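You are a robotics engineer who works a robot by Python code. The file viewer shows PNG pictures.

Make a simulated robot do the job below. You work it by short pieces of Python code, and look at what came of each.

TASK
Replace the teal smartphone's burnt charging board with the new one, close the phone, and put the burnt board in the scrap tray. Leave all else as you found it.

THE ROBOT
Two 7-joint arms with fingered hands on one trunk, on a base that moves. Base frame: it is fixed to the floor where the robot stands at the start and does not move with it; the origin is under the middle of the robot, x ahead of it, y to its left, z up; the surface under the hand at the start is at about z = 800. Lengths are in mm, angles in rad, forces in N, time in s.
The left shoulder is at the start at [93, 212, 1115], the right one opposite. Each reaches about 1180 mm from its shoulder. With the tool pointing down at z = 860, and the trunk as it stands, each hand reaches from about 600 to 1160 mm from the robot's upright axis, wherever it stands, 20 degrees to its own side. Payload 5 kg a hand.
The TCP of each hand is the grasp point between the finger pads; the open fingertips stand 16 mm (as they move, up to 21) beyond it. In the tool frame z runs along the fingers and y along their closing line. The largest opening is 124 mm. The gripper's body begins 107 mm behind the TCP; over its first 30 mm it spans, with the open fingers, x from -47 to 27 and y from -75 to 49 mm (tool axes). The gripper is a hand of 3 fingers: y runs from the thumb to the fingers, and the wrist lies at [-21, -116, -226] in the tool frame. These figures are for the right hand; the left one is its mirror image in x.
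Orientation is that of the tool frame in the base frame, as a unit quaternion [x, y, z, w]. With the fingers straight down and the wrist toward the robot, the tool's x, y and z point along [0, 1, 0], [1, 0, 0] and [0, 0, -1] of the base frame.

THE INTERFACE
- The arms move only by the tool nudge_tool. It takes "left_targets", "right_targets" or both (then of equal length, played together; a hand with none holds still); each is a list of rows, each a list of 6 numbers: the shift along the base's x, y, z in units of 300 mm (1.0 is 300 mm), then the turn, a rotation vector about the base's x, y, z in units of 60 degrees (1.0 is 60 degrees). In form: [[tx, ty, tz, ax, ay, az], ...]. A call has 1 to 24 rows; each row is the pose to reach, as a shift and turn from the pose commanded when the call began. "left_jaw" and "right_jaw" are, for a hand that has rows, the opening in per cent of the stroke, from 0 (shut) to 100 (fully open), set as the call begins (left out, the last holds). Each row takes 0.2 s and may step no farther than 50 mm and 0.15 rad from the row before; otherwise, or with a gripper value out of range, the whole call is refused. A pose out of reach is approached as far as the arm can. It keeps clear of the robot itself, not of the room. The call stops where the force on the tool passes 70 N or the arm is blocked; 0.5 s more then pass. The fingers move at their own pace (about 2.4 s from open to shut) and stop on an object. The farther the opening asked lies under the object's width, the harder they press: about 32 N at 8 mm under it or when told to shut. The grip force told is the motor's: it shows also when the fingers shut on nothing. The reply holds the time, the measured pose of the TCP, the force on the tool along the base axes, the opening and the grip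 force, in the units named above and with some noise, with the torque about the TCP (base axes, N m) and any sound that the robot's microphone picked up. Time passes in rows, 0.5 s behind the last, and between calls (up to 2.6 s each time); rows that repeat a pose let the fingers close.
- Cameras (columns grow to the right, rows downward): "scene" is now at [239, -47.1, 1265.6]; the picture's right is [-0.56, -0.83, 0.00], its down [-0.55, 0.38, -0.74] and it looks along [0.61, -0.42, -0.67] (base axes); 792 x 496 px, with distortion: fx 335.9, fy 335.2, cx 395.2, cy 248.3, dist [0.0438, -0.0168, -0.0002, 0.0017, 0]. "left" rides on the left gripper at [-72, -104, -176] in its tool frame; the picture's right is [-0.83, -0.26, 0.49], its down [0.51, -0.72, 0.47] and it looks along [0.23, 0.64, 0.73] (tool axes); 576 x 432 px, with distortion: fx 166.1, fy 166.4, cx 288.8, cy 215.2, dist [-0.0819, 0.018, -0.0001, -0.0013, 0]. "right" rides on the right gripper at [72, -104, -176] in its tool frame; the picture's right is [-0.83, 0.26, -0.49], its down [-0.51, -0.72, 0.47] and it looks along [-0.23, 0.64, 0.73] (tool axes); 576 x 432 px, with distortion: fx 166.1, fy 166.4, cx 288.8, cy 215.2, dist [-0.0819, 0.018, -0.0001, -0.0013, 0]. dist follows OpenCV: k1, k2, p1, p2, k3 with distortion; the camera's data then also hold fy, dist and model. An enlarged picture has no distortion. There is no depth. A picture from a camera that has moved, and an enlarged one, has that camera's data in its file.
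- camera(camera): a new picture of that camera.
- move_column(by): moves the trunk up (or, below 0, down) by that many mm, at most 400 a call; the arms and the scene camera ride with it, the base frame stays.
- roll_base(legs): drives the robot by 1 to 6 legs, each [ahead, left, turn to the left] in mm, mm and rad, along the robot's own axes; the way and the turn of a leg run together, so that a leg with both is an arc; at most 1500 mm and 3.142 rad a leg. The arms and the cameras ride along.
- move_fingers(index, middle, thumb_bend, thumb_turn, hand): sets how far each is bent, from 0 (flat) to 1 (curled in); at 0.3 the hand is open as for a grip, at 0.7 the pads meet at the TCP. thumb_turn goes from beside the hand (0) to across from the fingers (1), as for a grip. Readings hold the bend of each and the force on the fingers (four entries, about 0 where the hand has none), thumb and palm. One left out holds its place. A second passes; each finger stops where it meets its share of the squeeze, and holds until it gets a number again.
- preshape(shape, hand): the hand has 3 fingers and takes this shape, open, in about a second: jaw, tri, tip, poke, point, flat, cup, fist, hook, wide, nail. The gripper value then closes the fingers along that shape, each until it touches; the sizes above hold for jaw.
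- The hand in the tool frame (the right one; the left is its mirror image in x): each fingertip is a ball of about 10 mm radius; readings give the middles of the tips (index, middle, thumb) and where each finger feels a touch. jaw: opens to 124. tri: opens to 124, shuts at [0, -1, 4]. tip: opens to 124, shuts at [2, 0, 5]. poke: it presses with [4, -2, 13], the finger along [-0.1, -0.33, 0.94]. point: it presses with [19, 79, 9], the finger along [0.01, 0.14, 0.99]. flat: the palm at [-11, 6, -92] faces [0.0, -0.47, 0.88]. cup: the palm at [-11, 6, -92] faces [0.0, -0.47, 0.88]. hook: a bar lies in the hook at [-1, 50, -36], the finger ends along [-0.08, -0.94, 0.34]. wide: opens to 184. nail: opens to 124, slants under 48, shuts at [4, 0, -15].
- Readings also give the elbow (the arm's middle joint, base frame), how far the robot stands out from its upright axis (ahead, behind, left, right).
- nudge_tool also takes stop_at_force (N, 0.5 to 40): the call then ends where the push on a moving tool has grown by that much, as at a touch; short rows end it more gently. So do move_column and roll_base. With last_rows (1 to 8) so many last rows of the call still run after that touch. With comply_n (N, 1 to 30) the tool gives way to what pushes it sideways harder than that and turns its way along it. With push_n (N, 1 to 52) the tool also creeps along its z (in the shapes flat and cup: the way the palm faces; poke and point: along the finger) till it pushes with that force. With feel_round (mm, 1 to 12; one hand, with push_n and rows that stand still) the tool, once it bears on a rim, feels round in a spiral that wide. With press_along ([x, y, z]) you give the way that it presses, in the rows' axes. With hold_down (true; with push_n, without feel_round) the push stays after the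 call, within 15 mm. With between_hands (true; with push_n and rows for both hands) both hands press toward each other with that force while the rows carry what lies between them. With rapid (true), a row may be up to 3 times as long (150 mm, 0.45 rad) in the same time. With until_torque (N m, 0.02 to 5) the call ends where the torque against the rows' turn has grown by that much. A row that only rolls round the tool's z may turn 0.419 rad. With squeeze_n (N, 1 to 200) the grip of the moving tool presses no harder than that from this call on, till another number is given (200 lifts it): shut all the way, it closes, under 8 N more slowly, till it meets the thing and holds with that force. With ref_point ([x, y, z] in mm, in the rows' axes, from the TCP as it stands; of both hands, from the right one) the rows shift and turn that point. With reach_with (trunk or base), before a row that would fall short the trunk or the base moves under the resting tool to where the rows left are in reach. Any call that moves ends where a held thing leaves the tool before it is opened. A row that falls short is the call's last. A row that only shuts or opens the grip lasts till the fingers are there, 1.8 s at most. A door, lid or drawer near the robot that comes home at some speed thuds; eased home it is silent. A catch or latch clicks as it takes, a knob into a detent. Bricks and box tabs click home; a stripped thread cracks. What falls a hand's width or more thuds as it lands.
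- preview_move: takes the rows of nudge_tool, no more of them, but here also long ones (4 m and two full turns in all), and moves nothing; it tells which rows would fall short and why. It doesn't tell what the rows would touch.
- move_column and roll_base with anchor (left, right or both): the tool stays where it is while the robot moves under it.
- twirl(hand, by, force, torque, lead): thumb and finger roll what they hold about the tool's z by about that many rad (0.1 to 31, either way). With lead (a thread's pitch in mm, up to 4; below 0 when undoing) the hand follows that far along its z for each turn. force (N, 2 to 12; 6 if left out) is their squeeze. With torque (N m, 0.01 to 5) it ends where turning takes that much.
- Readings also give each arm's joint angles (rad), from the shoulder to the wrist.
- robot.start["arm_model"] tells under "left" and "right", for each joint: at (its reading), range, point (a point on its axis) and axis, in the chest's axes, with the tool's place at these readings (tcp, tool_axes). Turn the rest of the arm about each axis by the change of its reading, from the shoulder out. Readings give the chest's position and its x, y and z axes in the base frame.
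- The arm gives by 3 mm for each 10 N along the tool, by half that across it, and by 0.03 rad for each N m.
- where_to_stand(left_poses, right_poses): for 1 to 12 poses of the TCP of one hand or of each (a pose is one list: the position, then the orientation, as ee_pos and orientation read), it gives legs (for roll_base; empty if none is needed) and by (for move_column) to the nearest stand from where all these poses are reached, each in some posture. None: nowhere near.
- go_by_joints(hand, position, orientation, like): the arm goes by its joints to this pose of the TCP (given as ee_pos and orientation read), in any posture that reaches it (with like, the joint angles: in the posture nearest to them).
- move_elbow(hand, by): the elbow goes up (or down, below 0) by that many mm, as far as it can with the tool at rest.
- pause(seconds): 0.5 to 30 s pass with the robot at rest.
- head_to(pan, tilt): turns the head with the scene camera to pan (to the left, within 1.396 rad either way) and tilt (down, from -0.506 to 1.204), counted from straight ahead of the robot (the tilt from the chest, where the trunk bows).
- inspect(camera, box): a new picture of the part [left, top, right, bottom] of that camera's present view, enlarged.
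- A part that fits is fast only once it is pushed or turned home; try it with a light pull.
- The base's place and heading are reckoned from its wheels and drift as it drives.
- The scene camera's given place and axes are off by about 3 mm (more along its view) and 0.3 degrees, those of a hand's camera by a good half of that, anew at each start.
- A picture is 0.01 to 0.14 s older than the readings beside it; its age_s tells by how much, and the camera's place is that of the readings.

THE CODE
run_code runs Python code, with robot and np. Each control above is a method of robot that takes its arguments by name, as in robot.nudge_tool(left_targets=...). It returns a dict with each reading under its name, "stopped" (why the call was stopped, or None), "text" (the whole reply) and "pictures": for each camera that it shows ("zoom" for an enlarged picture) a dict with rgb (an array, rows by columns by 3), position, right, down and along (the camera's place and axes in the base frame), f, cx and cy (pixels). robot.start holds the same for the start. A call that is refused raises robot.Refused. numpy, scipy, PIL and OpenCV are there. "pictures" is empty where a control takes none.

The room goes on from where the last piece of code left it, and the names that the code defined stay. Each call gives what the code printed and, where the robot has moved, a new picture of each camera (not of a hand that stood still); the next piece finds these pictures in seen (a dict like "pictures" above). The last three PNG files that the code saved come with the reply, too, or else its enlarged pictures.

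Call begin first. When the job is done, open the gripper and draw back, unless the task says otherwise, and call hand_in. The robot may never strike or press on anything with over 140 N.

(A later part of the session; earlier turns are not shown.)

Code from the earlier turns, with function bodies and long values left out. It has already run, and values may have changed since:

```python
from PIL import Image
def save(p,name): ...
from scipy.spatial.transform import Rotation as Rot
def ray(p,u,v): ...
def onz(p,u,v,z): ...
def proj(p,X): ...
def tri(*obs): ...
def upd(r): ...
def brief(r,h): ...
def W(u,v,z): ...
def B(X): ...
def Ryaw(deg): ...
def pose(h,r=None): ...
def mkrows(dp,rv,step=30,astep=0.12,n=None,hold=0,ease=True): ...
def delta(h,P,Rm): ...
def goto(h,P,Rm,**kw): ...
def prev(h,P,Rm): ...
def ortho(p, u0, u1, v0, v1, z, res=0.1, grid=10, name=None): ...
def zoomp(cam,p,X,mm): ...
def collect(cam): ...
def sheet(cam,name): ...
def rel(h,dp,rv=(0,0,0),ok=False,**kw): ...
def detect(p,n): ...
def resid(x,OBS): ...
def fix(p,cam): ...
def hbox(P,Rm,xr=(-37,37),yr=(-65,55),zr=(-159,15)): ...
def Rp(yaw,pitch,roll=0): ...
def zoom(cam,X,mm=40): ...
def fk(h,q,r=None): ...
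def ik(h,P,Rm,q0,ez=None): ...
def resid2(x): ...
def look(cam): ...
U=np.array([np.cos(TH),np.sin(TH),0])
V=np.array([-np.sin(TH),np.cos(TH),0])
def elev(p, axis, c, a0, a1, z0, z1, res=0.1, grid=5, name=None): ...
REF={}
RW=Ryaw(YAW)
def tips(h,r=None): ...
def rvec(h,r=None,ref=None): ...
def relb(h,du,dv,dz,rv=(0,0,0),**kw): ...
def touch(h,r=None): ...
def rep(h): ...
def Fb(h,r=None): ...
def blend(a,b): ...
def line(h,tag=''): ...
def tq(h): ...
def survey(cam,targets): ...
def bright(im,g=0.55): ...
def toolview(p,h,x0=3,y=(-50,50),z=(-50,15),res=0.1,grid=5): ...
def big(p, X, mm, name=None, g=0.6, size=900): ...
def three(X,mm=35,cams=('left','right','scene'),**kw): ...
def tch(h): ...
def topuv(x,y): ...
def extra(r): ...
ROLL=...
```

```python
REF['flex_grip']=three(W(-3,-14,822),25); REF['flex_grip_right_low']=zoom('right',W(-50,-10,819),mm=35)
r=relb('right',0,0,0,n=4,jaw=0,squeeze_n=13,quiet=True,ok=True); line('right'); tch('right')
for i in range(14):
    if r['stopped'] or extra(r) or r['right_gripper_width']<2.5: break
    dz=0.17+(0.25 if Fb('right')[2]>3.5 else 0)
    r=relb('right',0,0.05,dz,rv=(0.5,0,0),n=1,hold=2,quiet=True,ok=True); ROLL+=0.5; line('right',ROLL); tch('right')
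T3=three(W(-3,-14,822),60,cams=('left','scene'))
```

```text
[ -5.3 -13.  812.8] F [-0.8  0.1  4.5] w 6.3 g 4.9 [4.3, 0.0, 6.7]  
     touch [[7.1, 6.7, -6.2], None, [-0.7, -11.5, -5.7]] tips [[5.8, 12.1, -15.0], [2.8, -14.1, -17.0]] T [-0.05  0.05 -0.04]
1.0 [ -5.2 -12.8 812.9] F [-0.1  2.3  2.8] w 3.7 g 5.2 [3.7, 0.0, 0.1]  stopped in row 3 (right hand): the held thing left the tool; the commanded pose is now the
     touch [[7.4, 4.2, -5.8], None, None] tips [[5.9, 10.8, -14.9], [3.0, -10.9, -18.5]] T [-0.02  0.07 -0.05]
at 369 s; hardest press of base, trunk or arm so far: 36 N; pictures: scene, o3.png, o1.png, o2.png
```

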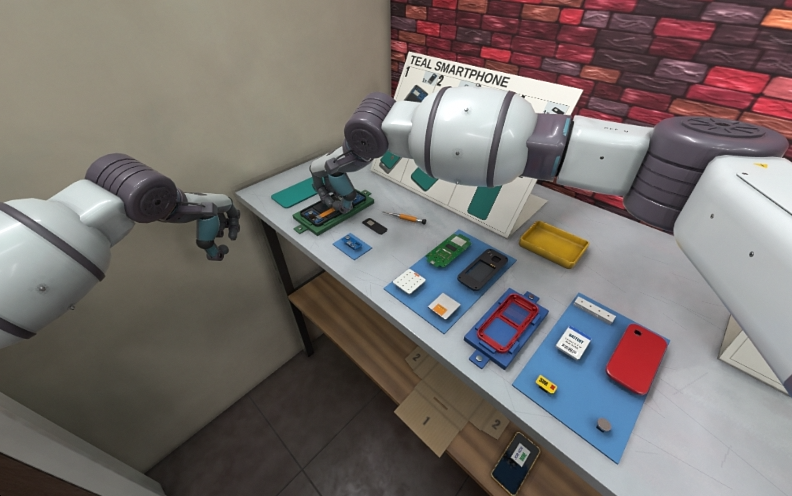

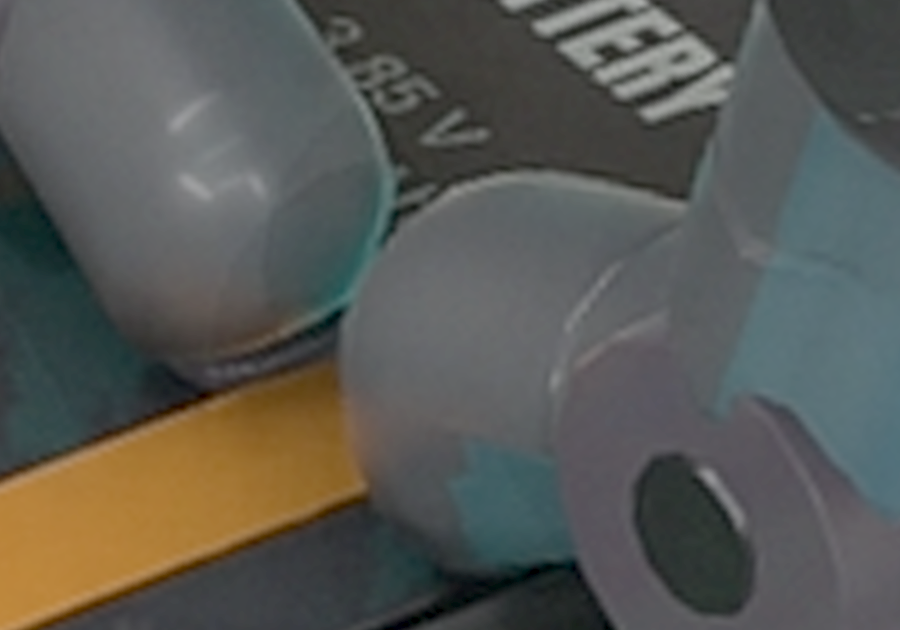

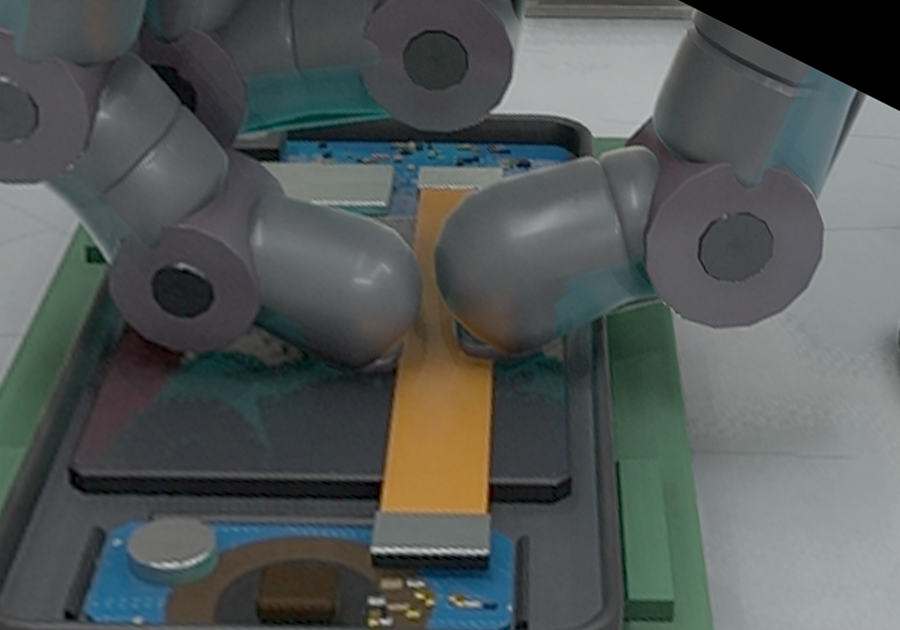

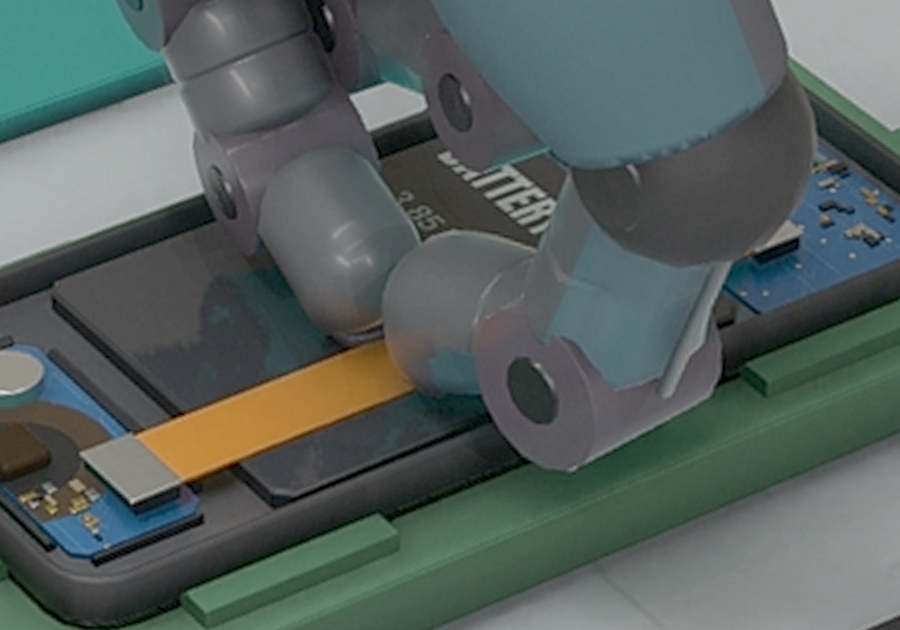

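```python
r=relb('right',0,0,0,n=4,jaw=8,quiet=True); line('right')
r=relb('right',0,0,7,n=3,quiet=True); line('right')
r=relb('right',-42.5,-0.7,0,n=6,hold=3,quiet=True); line('right'); tch('right'); print(rvec('right'))
T3=three(W(-54,-14,822),25)
```

```text
[ -4.1 -13.  813.8] F [0.1 1.3 2.3] w 10.5 g 0.0 [1.8, 0.0, 1.5]  
 [ -3.5 -13.5 820.3] F [-0.   0.1  0.6] w 10.9 g 0.0 [0.0, 0.0, 0.0]  
 [-47.2 -13.1 818.7] F [ 0.   0.3 -0.2] w 10.5 g 0.1 [0.1, 0.1, 0.1]  
     touch None tips [[5.3, 14.8, -14.1], [3.0, -15.5, -16.4]] T [ 0.02 -0.    0.  ]
[0.87 0.09 0.28]
at 373 s; hardest press of base, trunk or arm so far: 36 N; pictures: scene, right, o1.png, o2.png, o3.png
```

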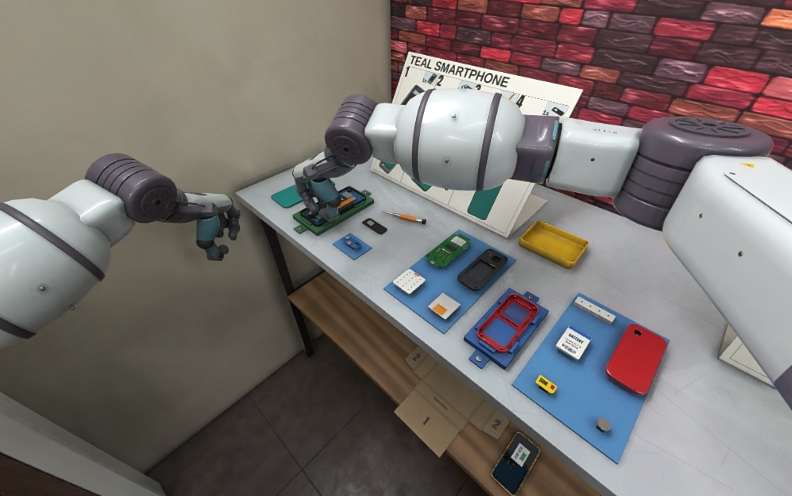

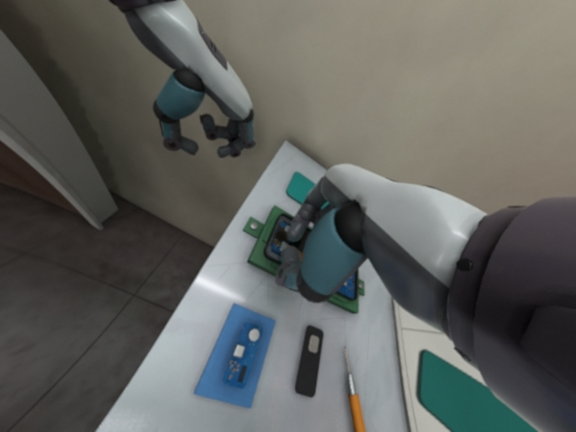

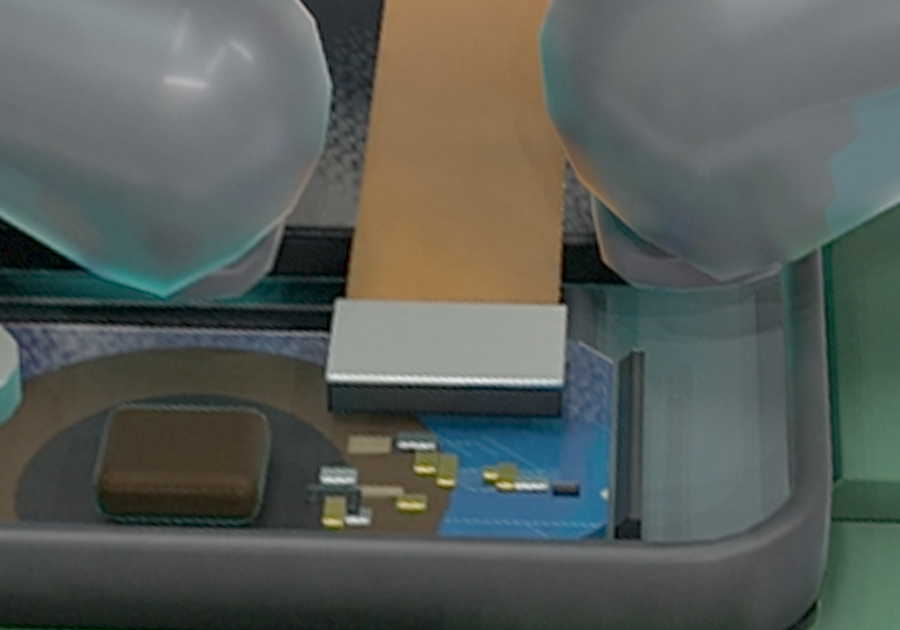

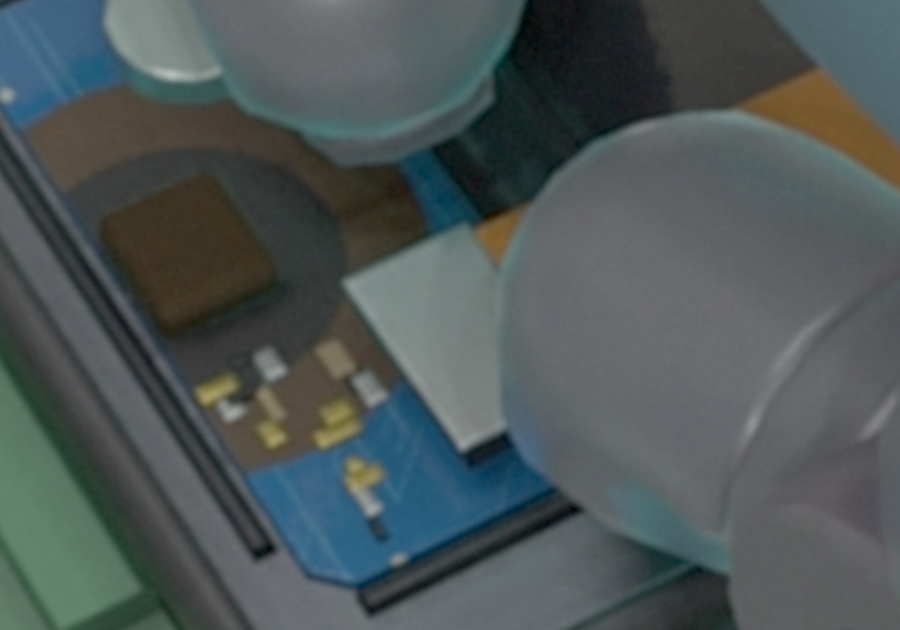

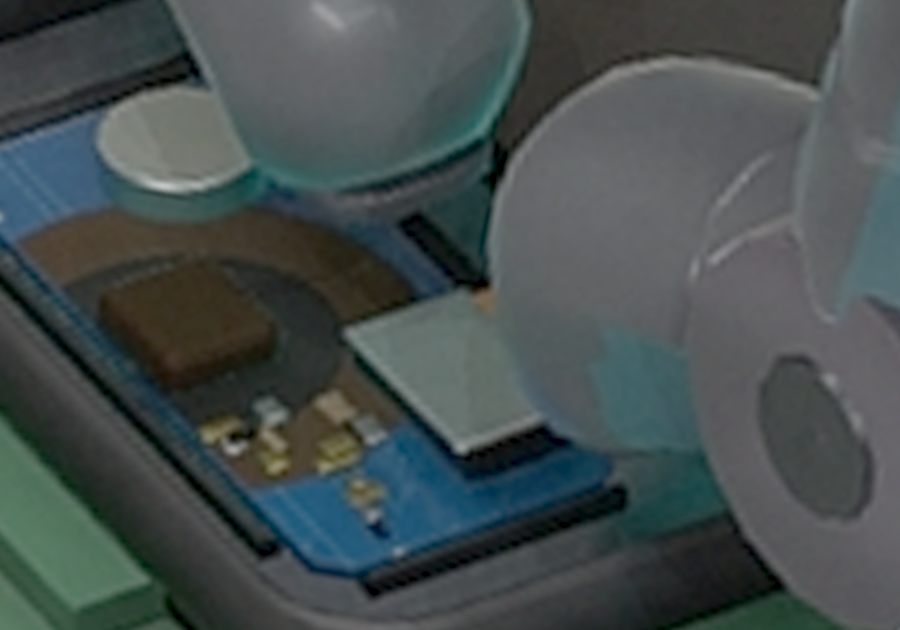

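```python
r=relb('right',-1.0,0,-8,n=16,stop_at_force=2.0,quiet=True); line('right'); tch('right')
for i in range(4):
    r=relb('right',0,0,-0.7,n=1,hold=2,quiet=True); line('right'); tch('right')
    if Fb('right')[2]>2.5: break
T3=three(W(-54,-14,821),25,cams=('left','right'))
```

```text
[-47.6 -12.3 813.8] F [-0.1 -0.5  0.5] w 9.2 g 0.1 [0.0, 0.0, 1.1]  stopped in row 16 (right hand): the force on the tool changed by as much as was asked; the
     touch [None, None, [3.7, -18.9, -5.5]] tips [[5.3, 14.8, -14.1], [3.0, -14.2, -15.9]] T [-0.04  0.   -0.01]
 [-47.6 -12.3 813.5] F [0.4 0.4 2.4] w 9.8 g 0.0 [0.0, 0.1, 2.0]  
     touch [None, None, [3.0, -18.2, -7.3]] tips [[5.3, 14.8, -14.1], [2.7, -15.6, -17.1]] T [-0.04 -0.02  0.02]
 [-47.7 -12.2 813.3] F [-0.4  1.   2.5] w 10.1 g 0.1 [0.0, 0.0, 3.4]  
     touch [None, None, [2.4, -20.4, -6.8]] tips [[5.3, 14.8, -14.1], [3.3, -16.5, -16.5]] T [-0.06 -0.01  0.  ]
 [-47.6 -12.3 813.5] F [0.1 1.  4.9] w 9.8 g 0.1 [0.0, 0.1, 5.0]  
     touch [None, None, [3.3, -19.0, -7.1]] tips [[5.3, 14.8, -14.1], [2.8, -15.4, -16.0]] T [-0.1  -0.03 -0.03]
at 380 s; hardest press of base, trunk or arm so far: 36 N; pictures: scene, right, o1.png, o2.png
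```

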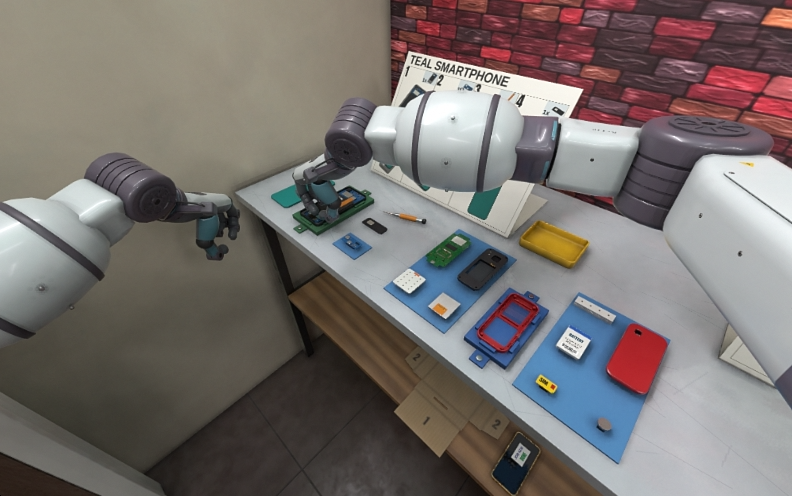

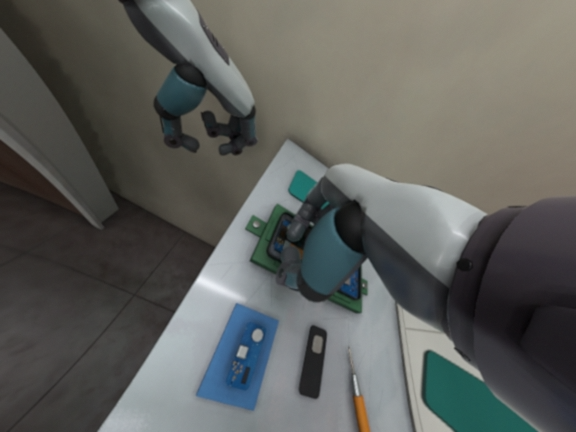

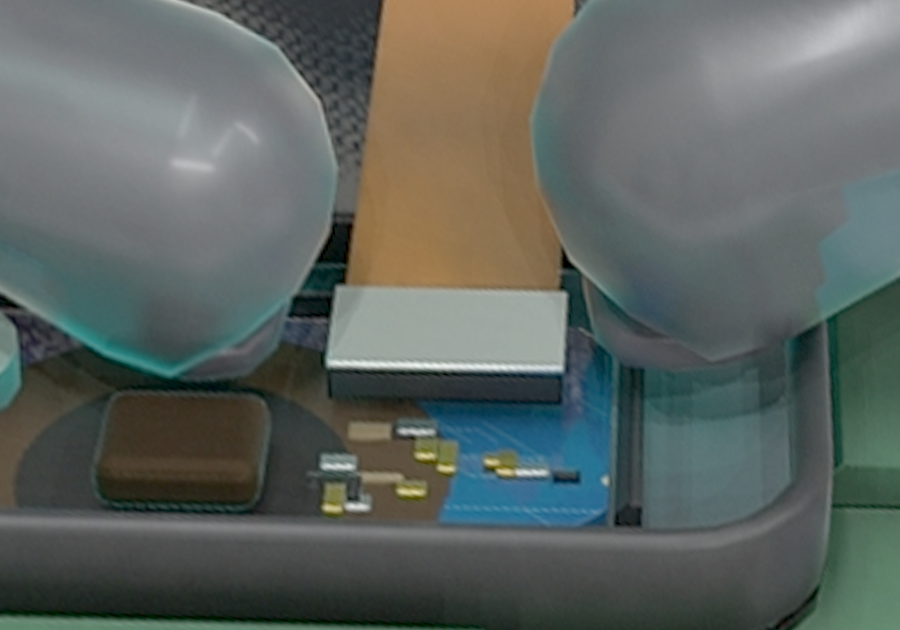

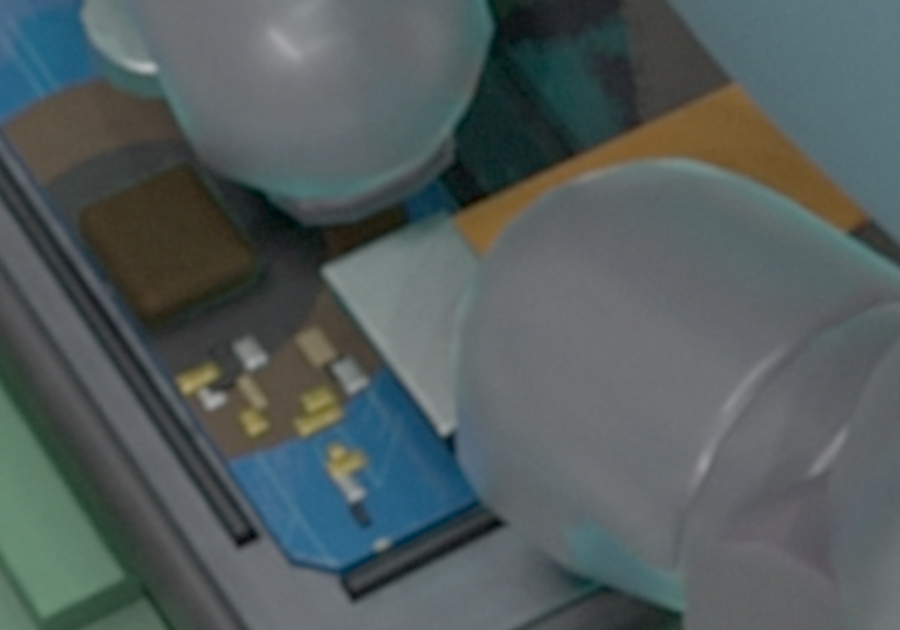

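```python
r=relb('right',0,0,-0.6,rv=(-2,0,0),n=4,hold=2,quiet=True); ROLL=-1; line('right'); tch('right')
r=relb('right',0,0,0,n=8,jaw=0,squeeze_n=12,quiet=True,ok=True); line('right'); tch('right')
T3=three(W(-54,-14,821),25,cams=('left','right'))
```

```text
[-48.4 -13.3 813.9] F [0.9 1.2 5.7] w 10.1 g 0.1 [0.0, 0.0, 5.7]  
     touch [None, None, [3.2, -20.3, -6.4]] tips [[5.3, 14.8, -14.1], [3.6, -15.7, -15.5]] T [-0.11  0.05  0.  ]
 [-47.1 -14.  813.1] F [ 0.6 -0.2  4.5] w 6.3 g 11.7 [9.4, 0.0, 14.0]  
     touch [[4.7, 5.5, -5.8], None, [-0.9, -10.8, -6.9]] tips [[6.1, 12.9, -14.4], [3.5, -15.1, -16.6]] T [-0.06  0.01 -0.06]
at 384 s; hardest press of base, trunk or arm so far: 36 N; pictures: scene, right, o1.png, o2.png
```

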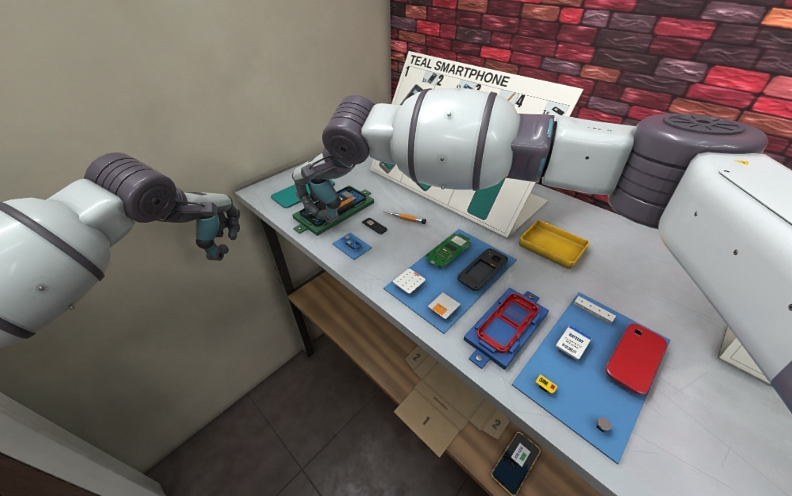

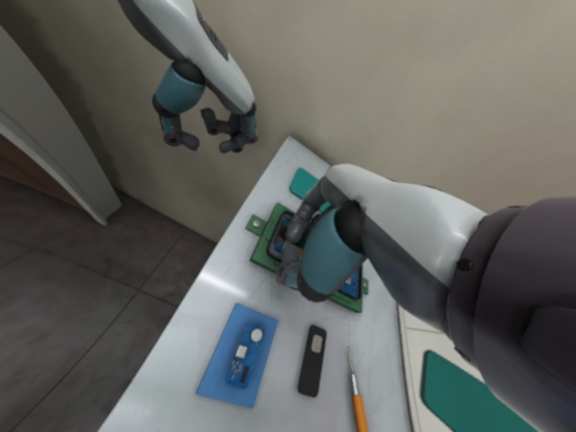

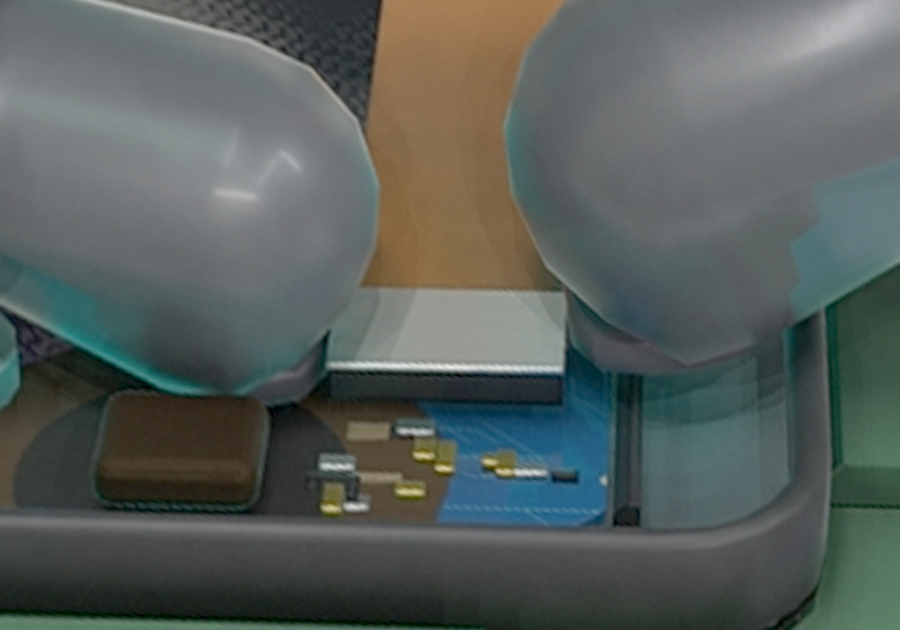

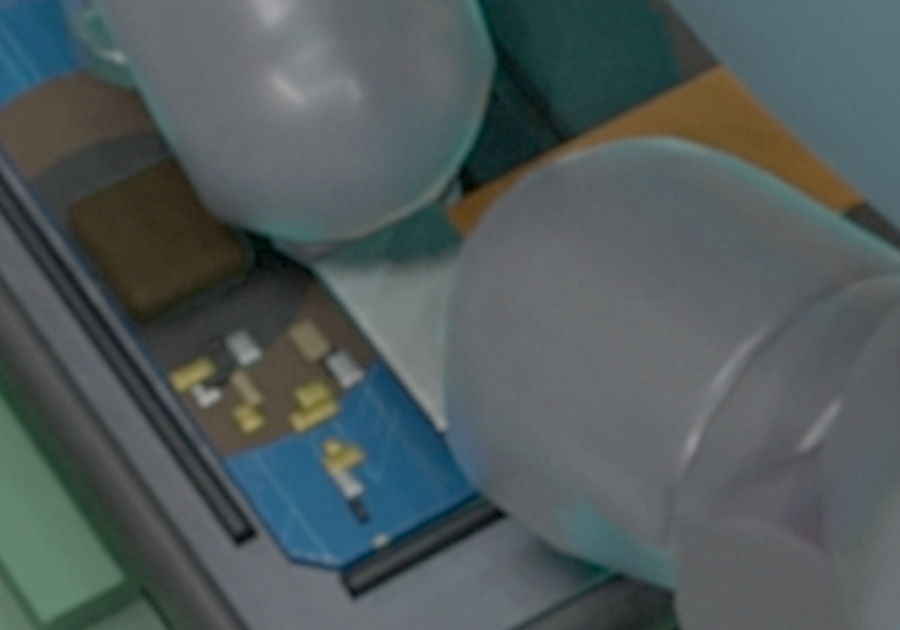

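```python
REF['flex_grip2']=T3
for i in range(12):
    dz=0.17 if Fb('right')[2]>2.0 else 0
    r=relb('right',0,0.05,dz,rv=(0.5,0,0),n=1,hold=2,quiet=True,ok=True); ROLL+=0.5; line('right',ROLL); tch('right')
    if r['stopped'] or extra(r) or r['right_gripper_width']<3.5: break
T3=three(W(-30,-14,821),45,cams=('left','right','scene'))
```

```text
-0.5 [-47.1 -14.  813.1] F [ 1.4 -0.9  4.1] w 6.3 g 12.5 [9.4, 0.0, 14.1]  
     touch [[4.3, 6.6, -6.1], None, [-0.3, -10.0, -7.6]] tips [[6.1, 12.9, -14.4], [3.5, -15.1, -16.6]] T [-0.06 -0.01 -0.04]
0.0 [-47.2 -14.1 813.3] F [1.9 1.  2.6] w 6.3 g 12.4 [10.2, 0.0, 13.9]  
     touch [[3.7, 6.1, -5.8], None, [0.1, -9.4, -7.0]] tips [[6.1, 12.9, -14.4], [3.0, -14.2, -16.3]] T [-0.09  0.04 -0.07]
0.5 [-47.1 -14.1 813.4] F [0.5 0.4 2.8] w 6.2 g 12.0 [9.6, 0.1, 14.8]  
     touch [[3.4, 6.3, -6.6], None, [-0.1, -11.5, -7.1]] tips [[6.1, 12.9, -14.4], [3.0, -14.2, -16.3]] T [-0.11 -0.   -0.04]
1.0 [-49.1 -13.3 811.9] F [1.5 0.4 2.6] w 5.9 g 12.0 [9.9, 0.1, 12.8] ['heard: pop'] 
     touch [[2.8, 6.4, -6.0], None, [0.6, -9.4, -6.9]] tips [[6.1, 12.9, -14.4], [3.0, -14.2, -16.3]] T [-0.05 -0.04 -0.02]
at 387 s; hardest press of base, trunk or arm so far: 36 N; pictures: scene, o1.png, o2.png, o3.png
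```

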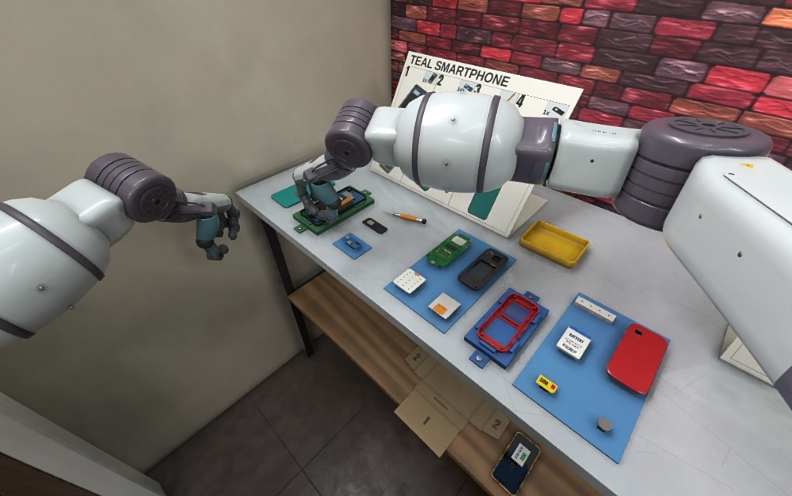

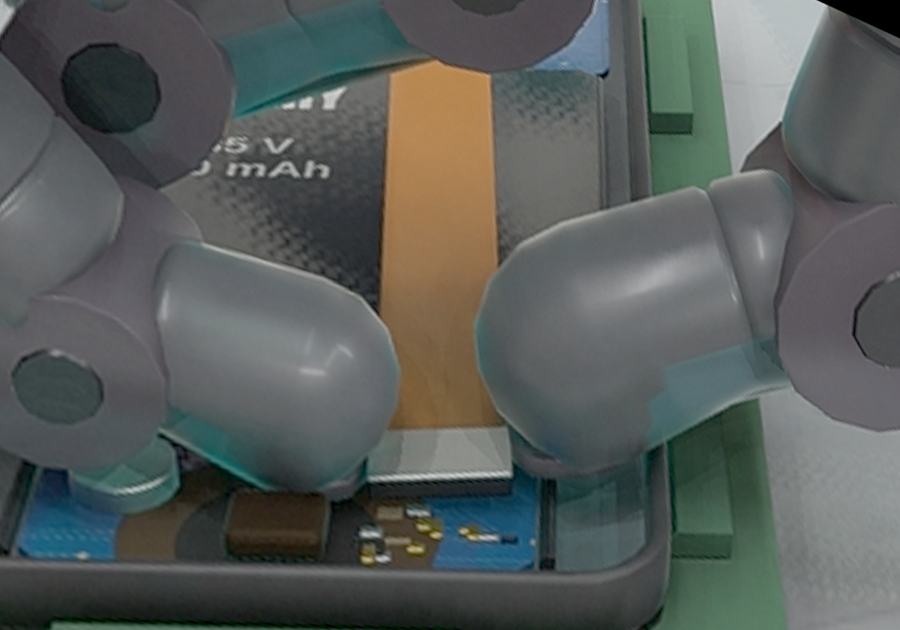

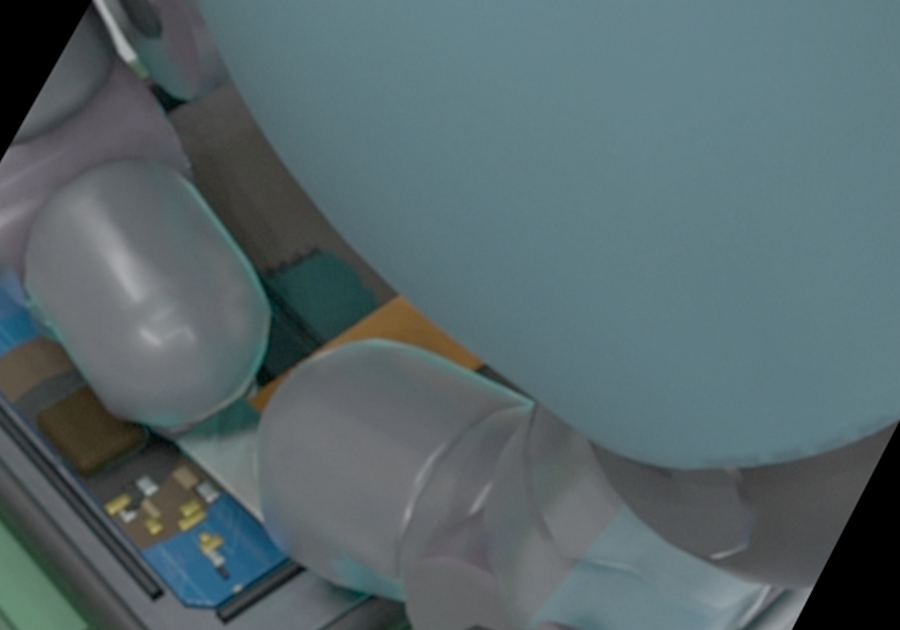

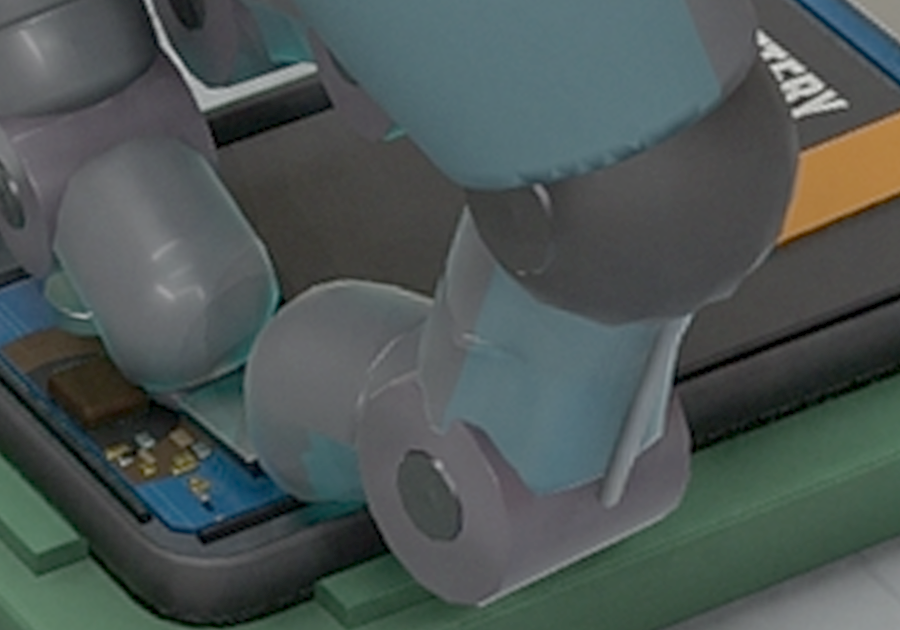

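```python
r=relb('right',0,0,3,n=3,hold=2,jaw=0,squeeze_n=8,quiet=True,ok=True); line('right'); tch('right')
if not r['stopped']:
    r=relb('right',0,0,7,n=4,hold=2,quiet=True,ok=True); line('right'); tch('right')
T3=three(W(-5,-14,826),70,cams=('left','scene'))
```

```text
[-47.8 -13.  814.1] F [-0.4  0.   0.2] w 0.1 g 8.4 [0.1, 0.0, 0.0]  stopped in row 5 (right hand): the held thing left the tool; the commanded pose is now the
     touch None tips [[7.1, 8.8, -15.4], [3.0, -10.3, -16.5]] T [-0.02  0.05 -0.01]
at 388 s; hardest press of base, trunk or arm so far: 36 N; pictures: scene, right, o1.png, o2.png
```

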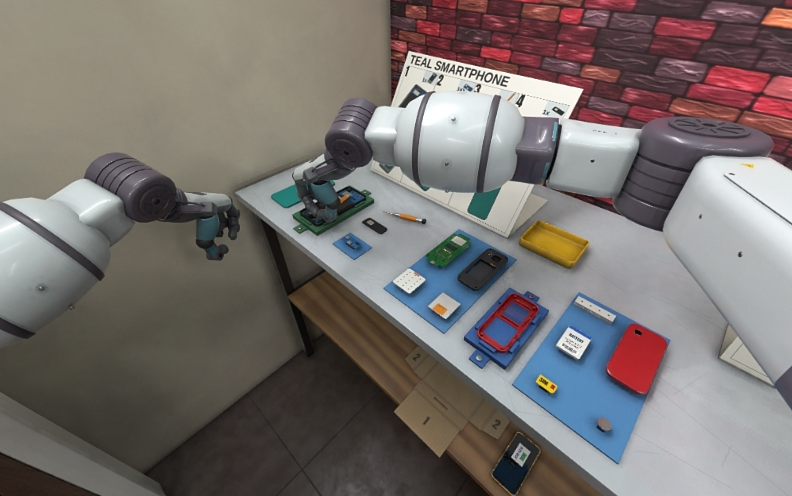

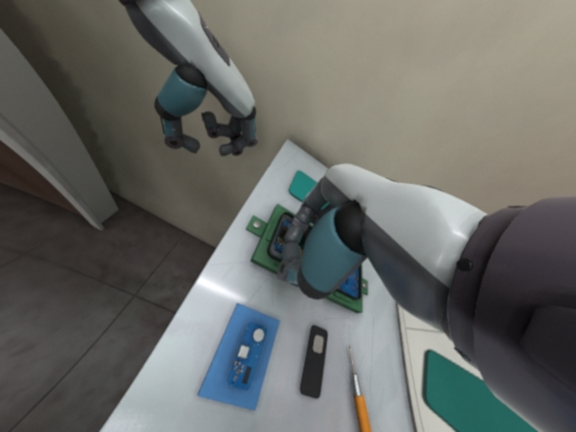

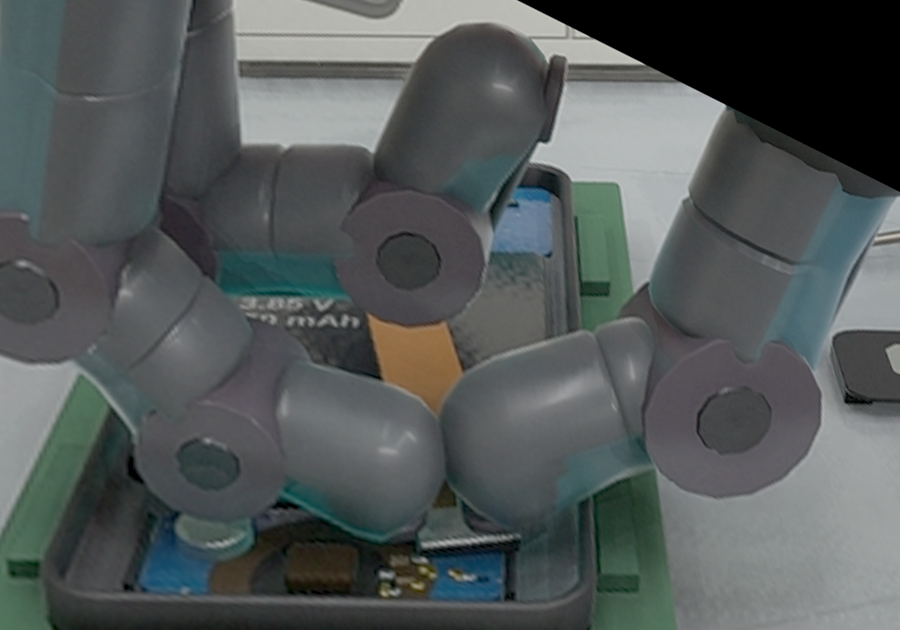

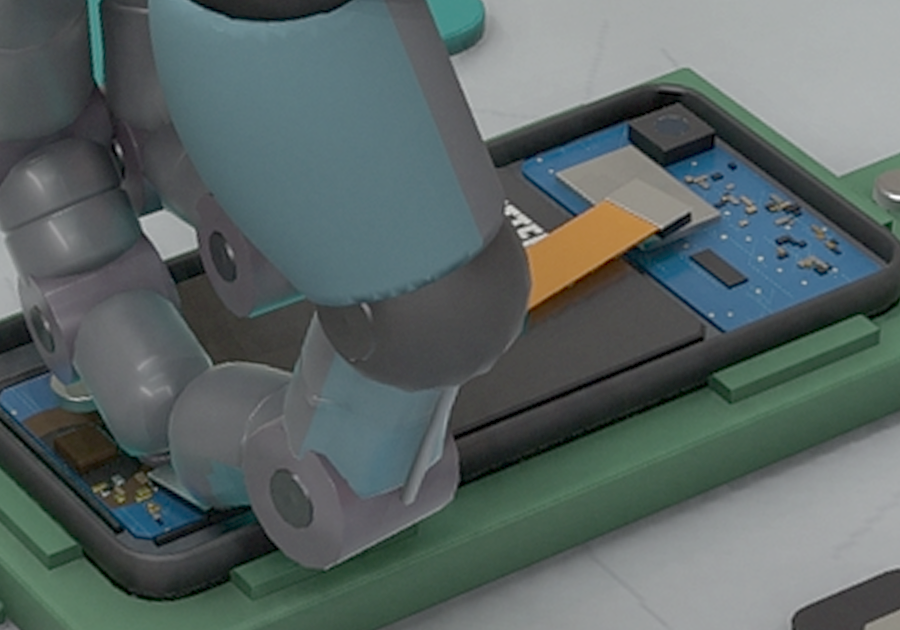

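```python
r=relb('right',0,0,25,n=5,quiet=True); line('right')
r=goto('right',W(90,40,870),RW,step=20,hold=3,jaw=10)
zt=zoom('right',W(0,-5,820),mm=75)
Image.fromarray(bright(ortho(zt,-75,75,-40,40,821,res=0.14,grid=5),0.7)).save('o1.png')
zl=zoom('left',W(-10,-5,820),mm=35); big(zl,W(-10,-5,820),45,name='o2.png')
zs=zoom('scene',W(0,-8,818),mm=30); big(zs,W(0,-13,818),70,name='o3.png',size=1100); print(B(zt['position']))
```

```text
[-48.5 -14.1 839. ] F [ 0.4 -0.6  0.7] w 0.1 g 8.2 [0.0, 0.0, 0.1]  
t=391.7 stop=None right pos=[ 887.  -156.7  868.9] q=[0.484, 0.875, -0.002, 0.001] F=[-0.3 -0.4  0.1] T=[ 0.01  0.01 -0.03] w=11.1 g=0.1 ff=[0.1, 0.1, 0.1, 0.1, 0.0, 0.0]
   bench [ 89.19  39.28 868.9 ] elbow [ 113.61 -521.64 1080.9 ]
[  18.99  -63.59 1044.33]
at 392 s; hardest press of base, trunk or arm so far: 36 N; pictures: scene, right, o1.png, o2.png, o3.png
```

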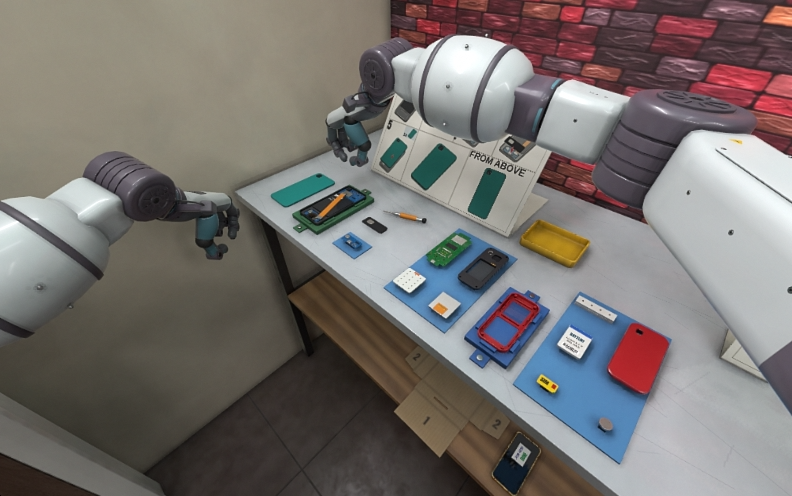

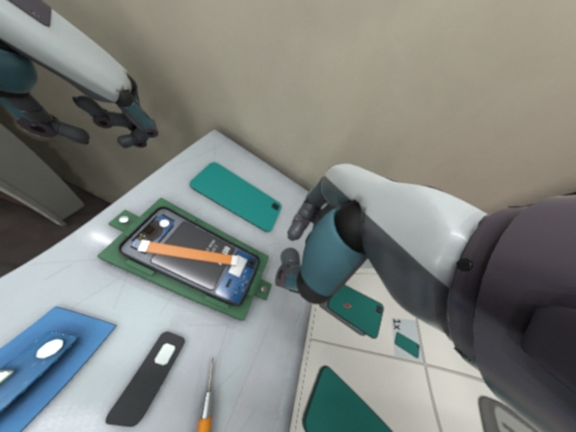

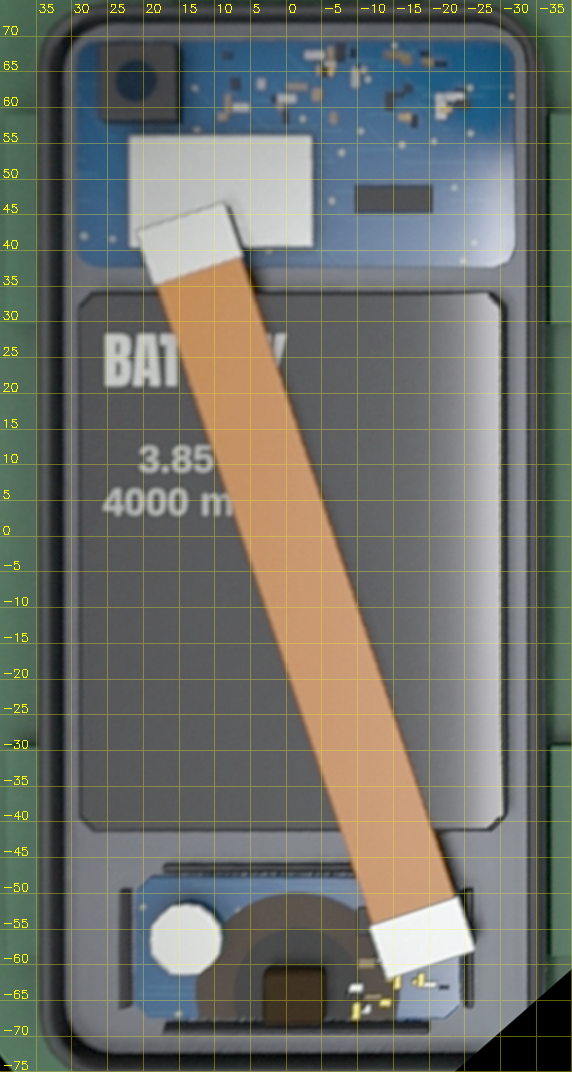

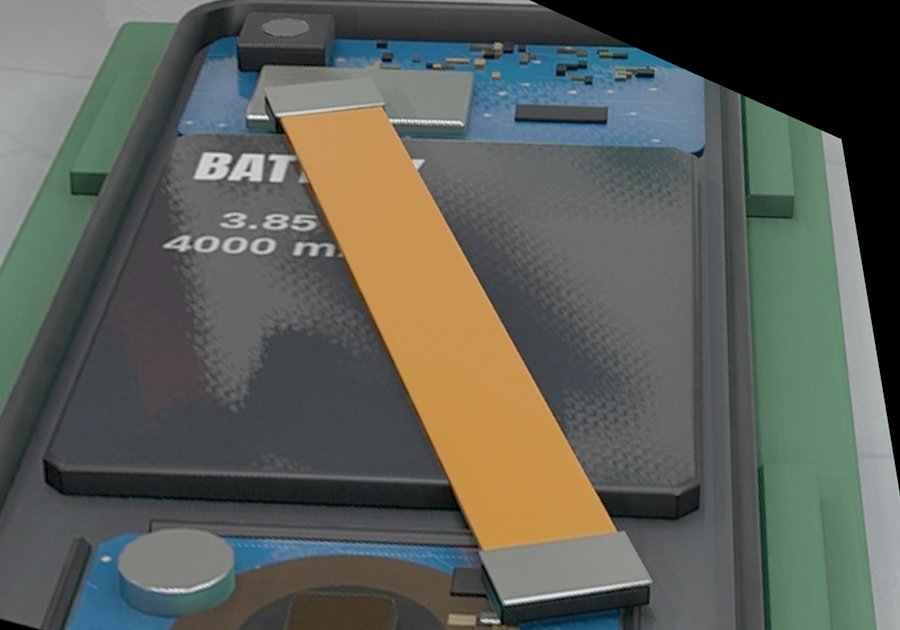

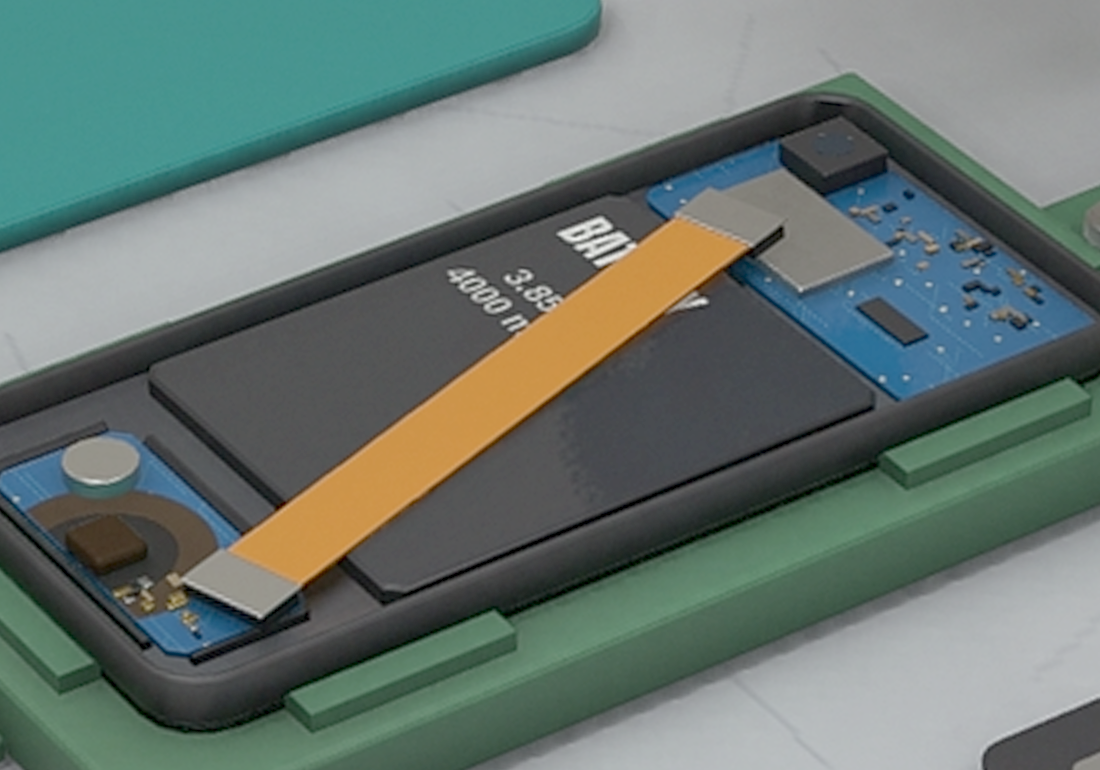

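```python
def Rh(yaw,roll=0,pitch=0,base=None):
    # yaw about z (deg), roll about the hand's own long direction
    base=RW if base is None else base
    return Rot.from_euler('z',yaw,degrees=True).as_matrix()@Rot.from_rotvec(np.deg2rad(roll*U+pitch*V)).as_matrix()@base
r=goto('right',W(7.2,2.0,845),Rh(14,3.5),step=15,hold=1,jaw=10)
r=goto('right',W(7.2,2.0,820),Rh(14,3.5),step=8,hold=3); print(rvec('right'))
T3=three(W(3,1,822),28)
```

```text
t=393.5 stop=None right pos=[ 813.2 -107.4  844.6] q=[0.374, 0.927, 0.027, 0.012] F=[-0.1 -0.4  0.5] T=[ 0.02 -0.04  0.01] w=11.1 g=0.1 ff=[0.1, 0.0, 0.0, 0.0, 0.1, 0.0]
   bench [  8.22   2.93 844.6 ] elbow [ 133.13 -556.77 1057.9 ]
t=395.0 stop=None right pos=[ 813.3 -106.   821.1] q=[0.374, 0.927, 0.027, 0.011] F=[0.  0.5 0.6] T=[-0.02 -0.01  0.03] w=11.1 g=0.1 ff=[0.0, 0.0, 0.0, 0.0, 0.1, 0.0]
   bench [  7.08   3.76 821.1 ] elbow [ 129.52 -553.68 1045.2 ]
[ 3.33  0.4  13.97]
at 395 s; hardest press of base, trunk or arm so far: 36 N; pictures: scene, right, o1.png, o2.png, o3.png
```

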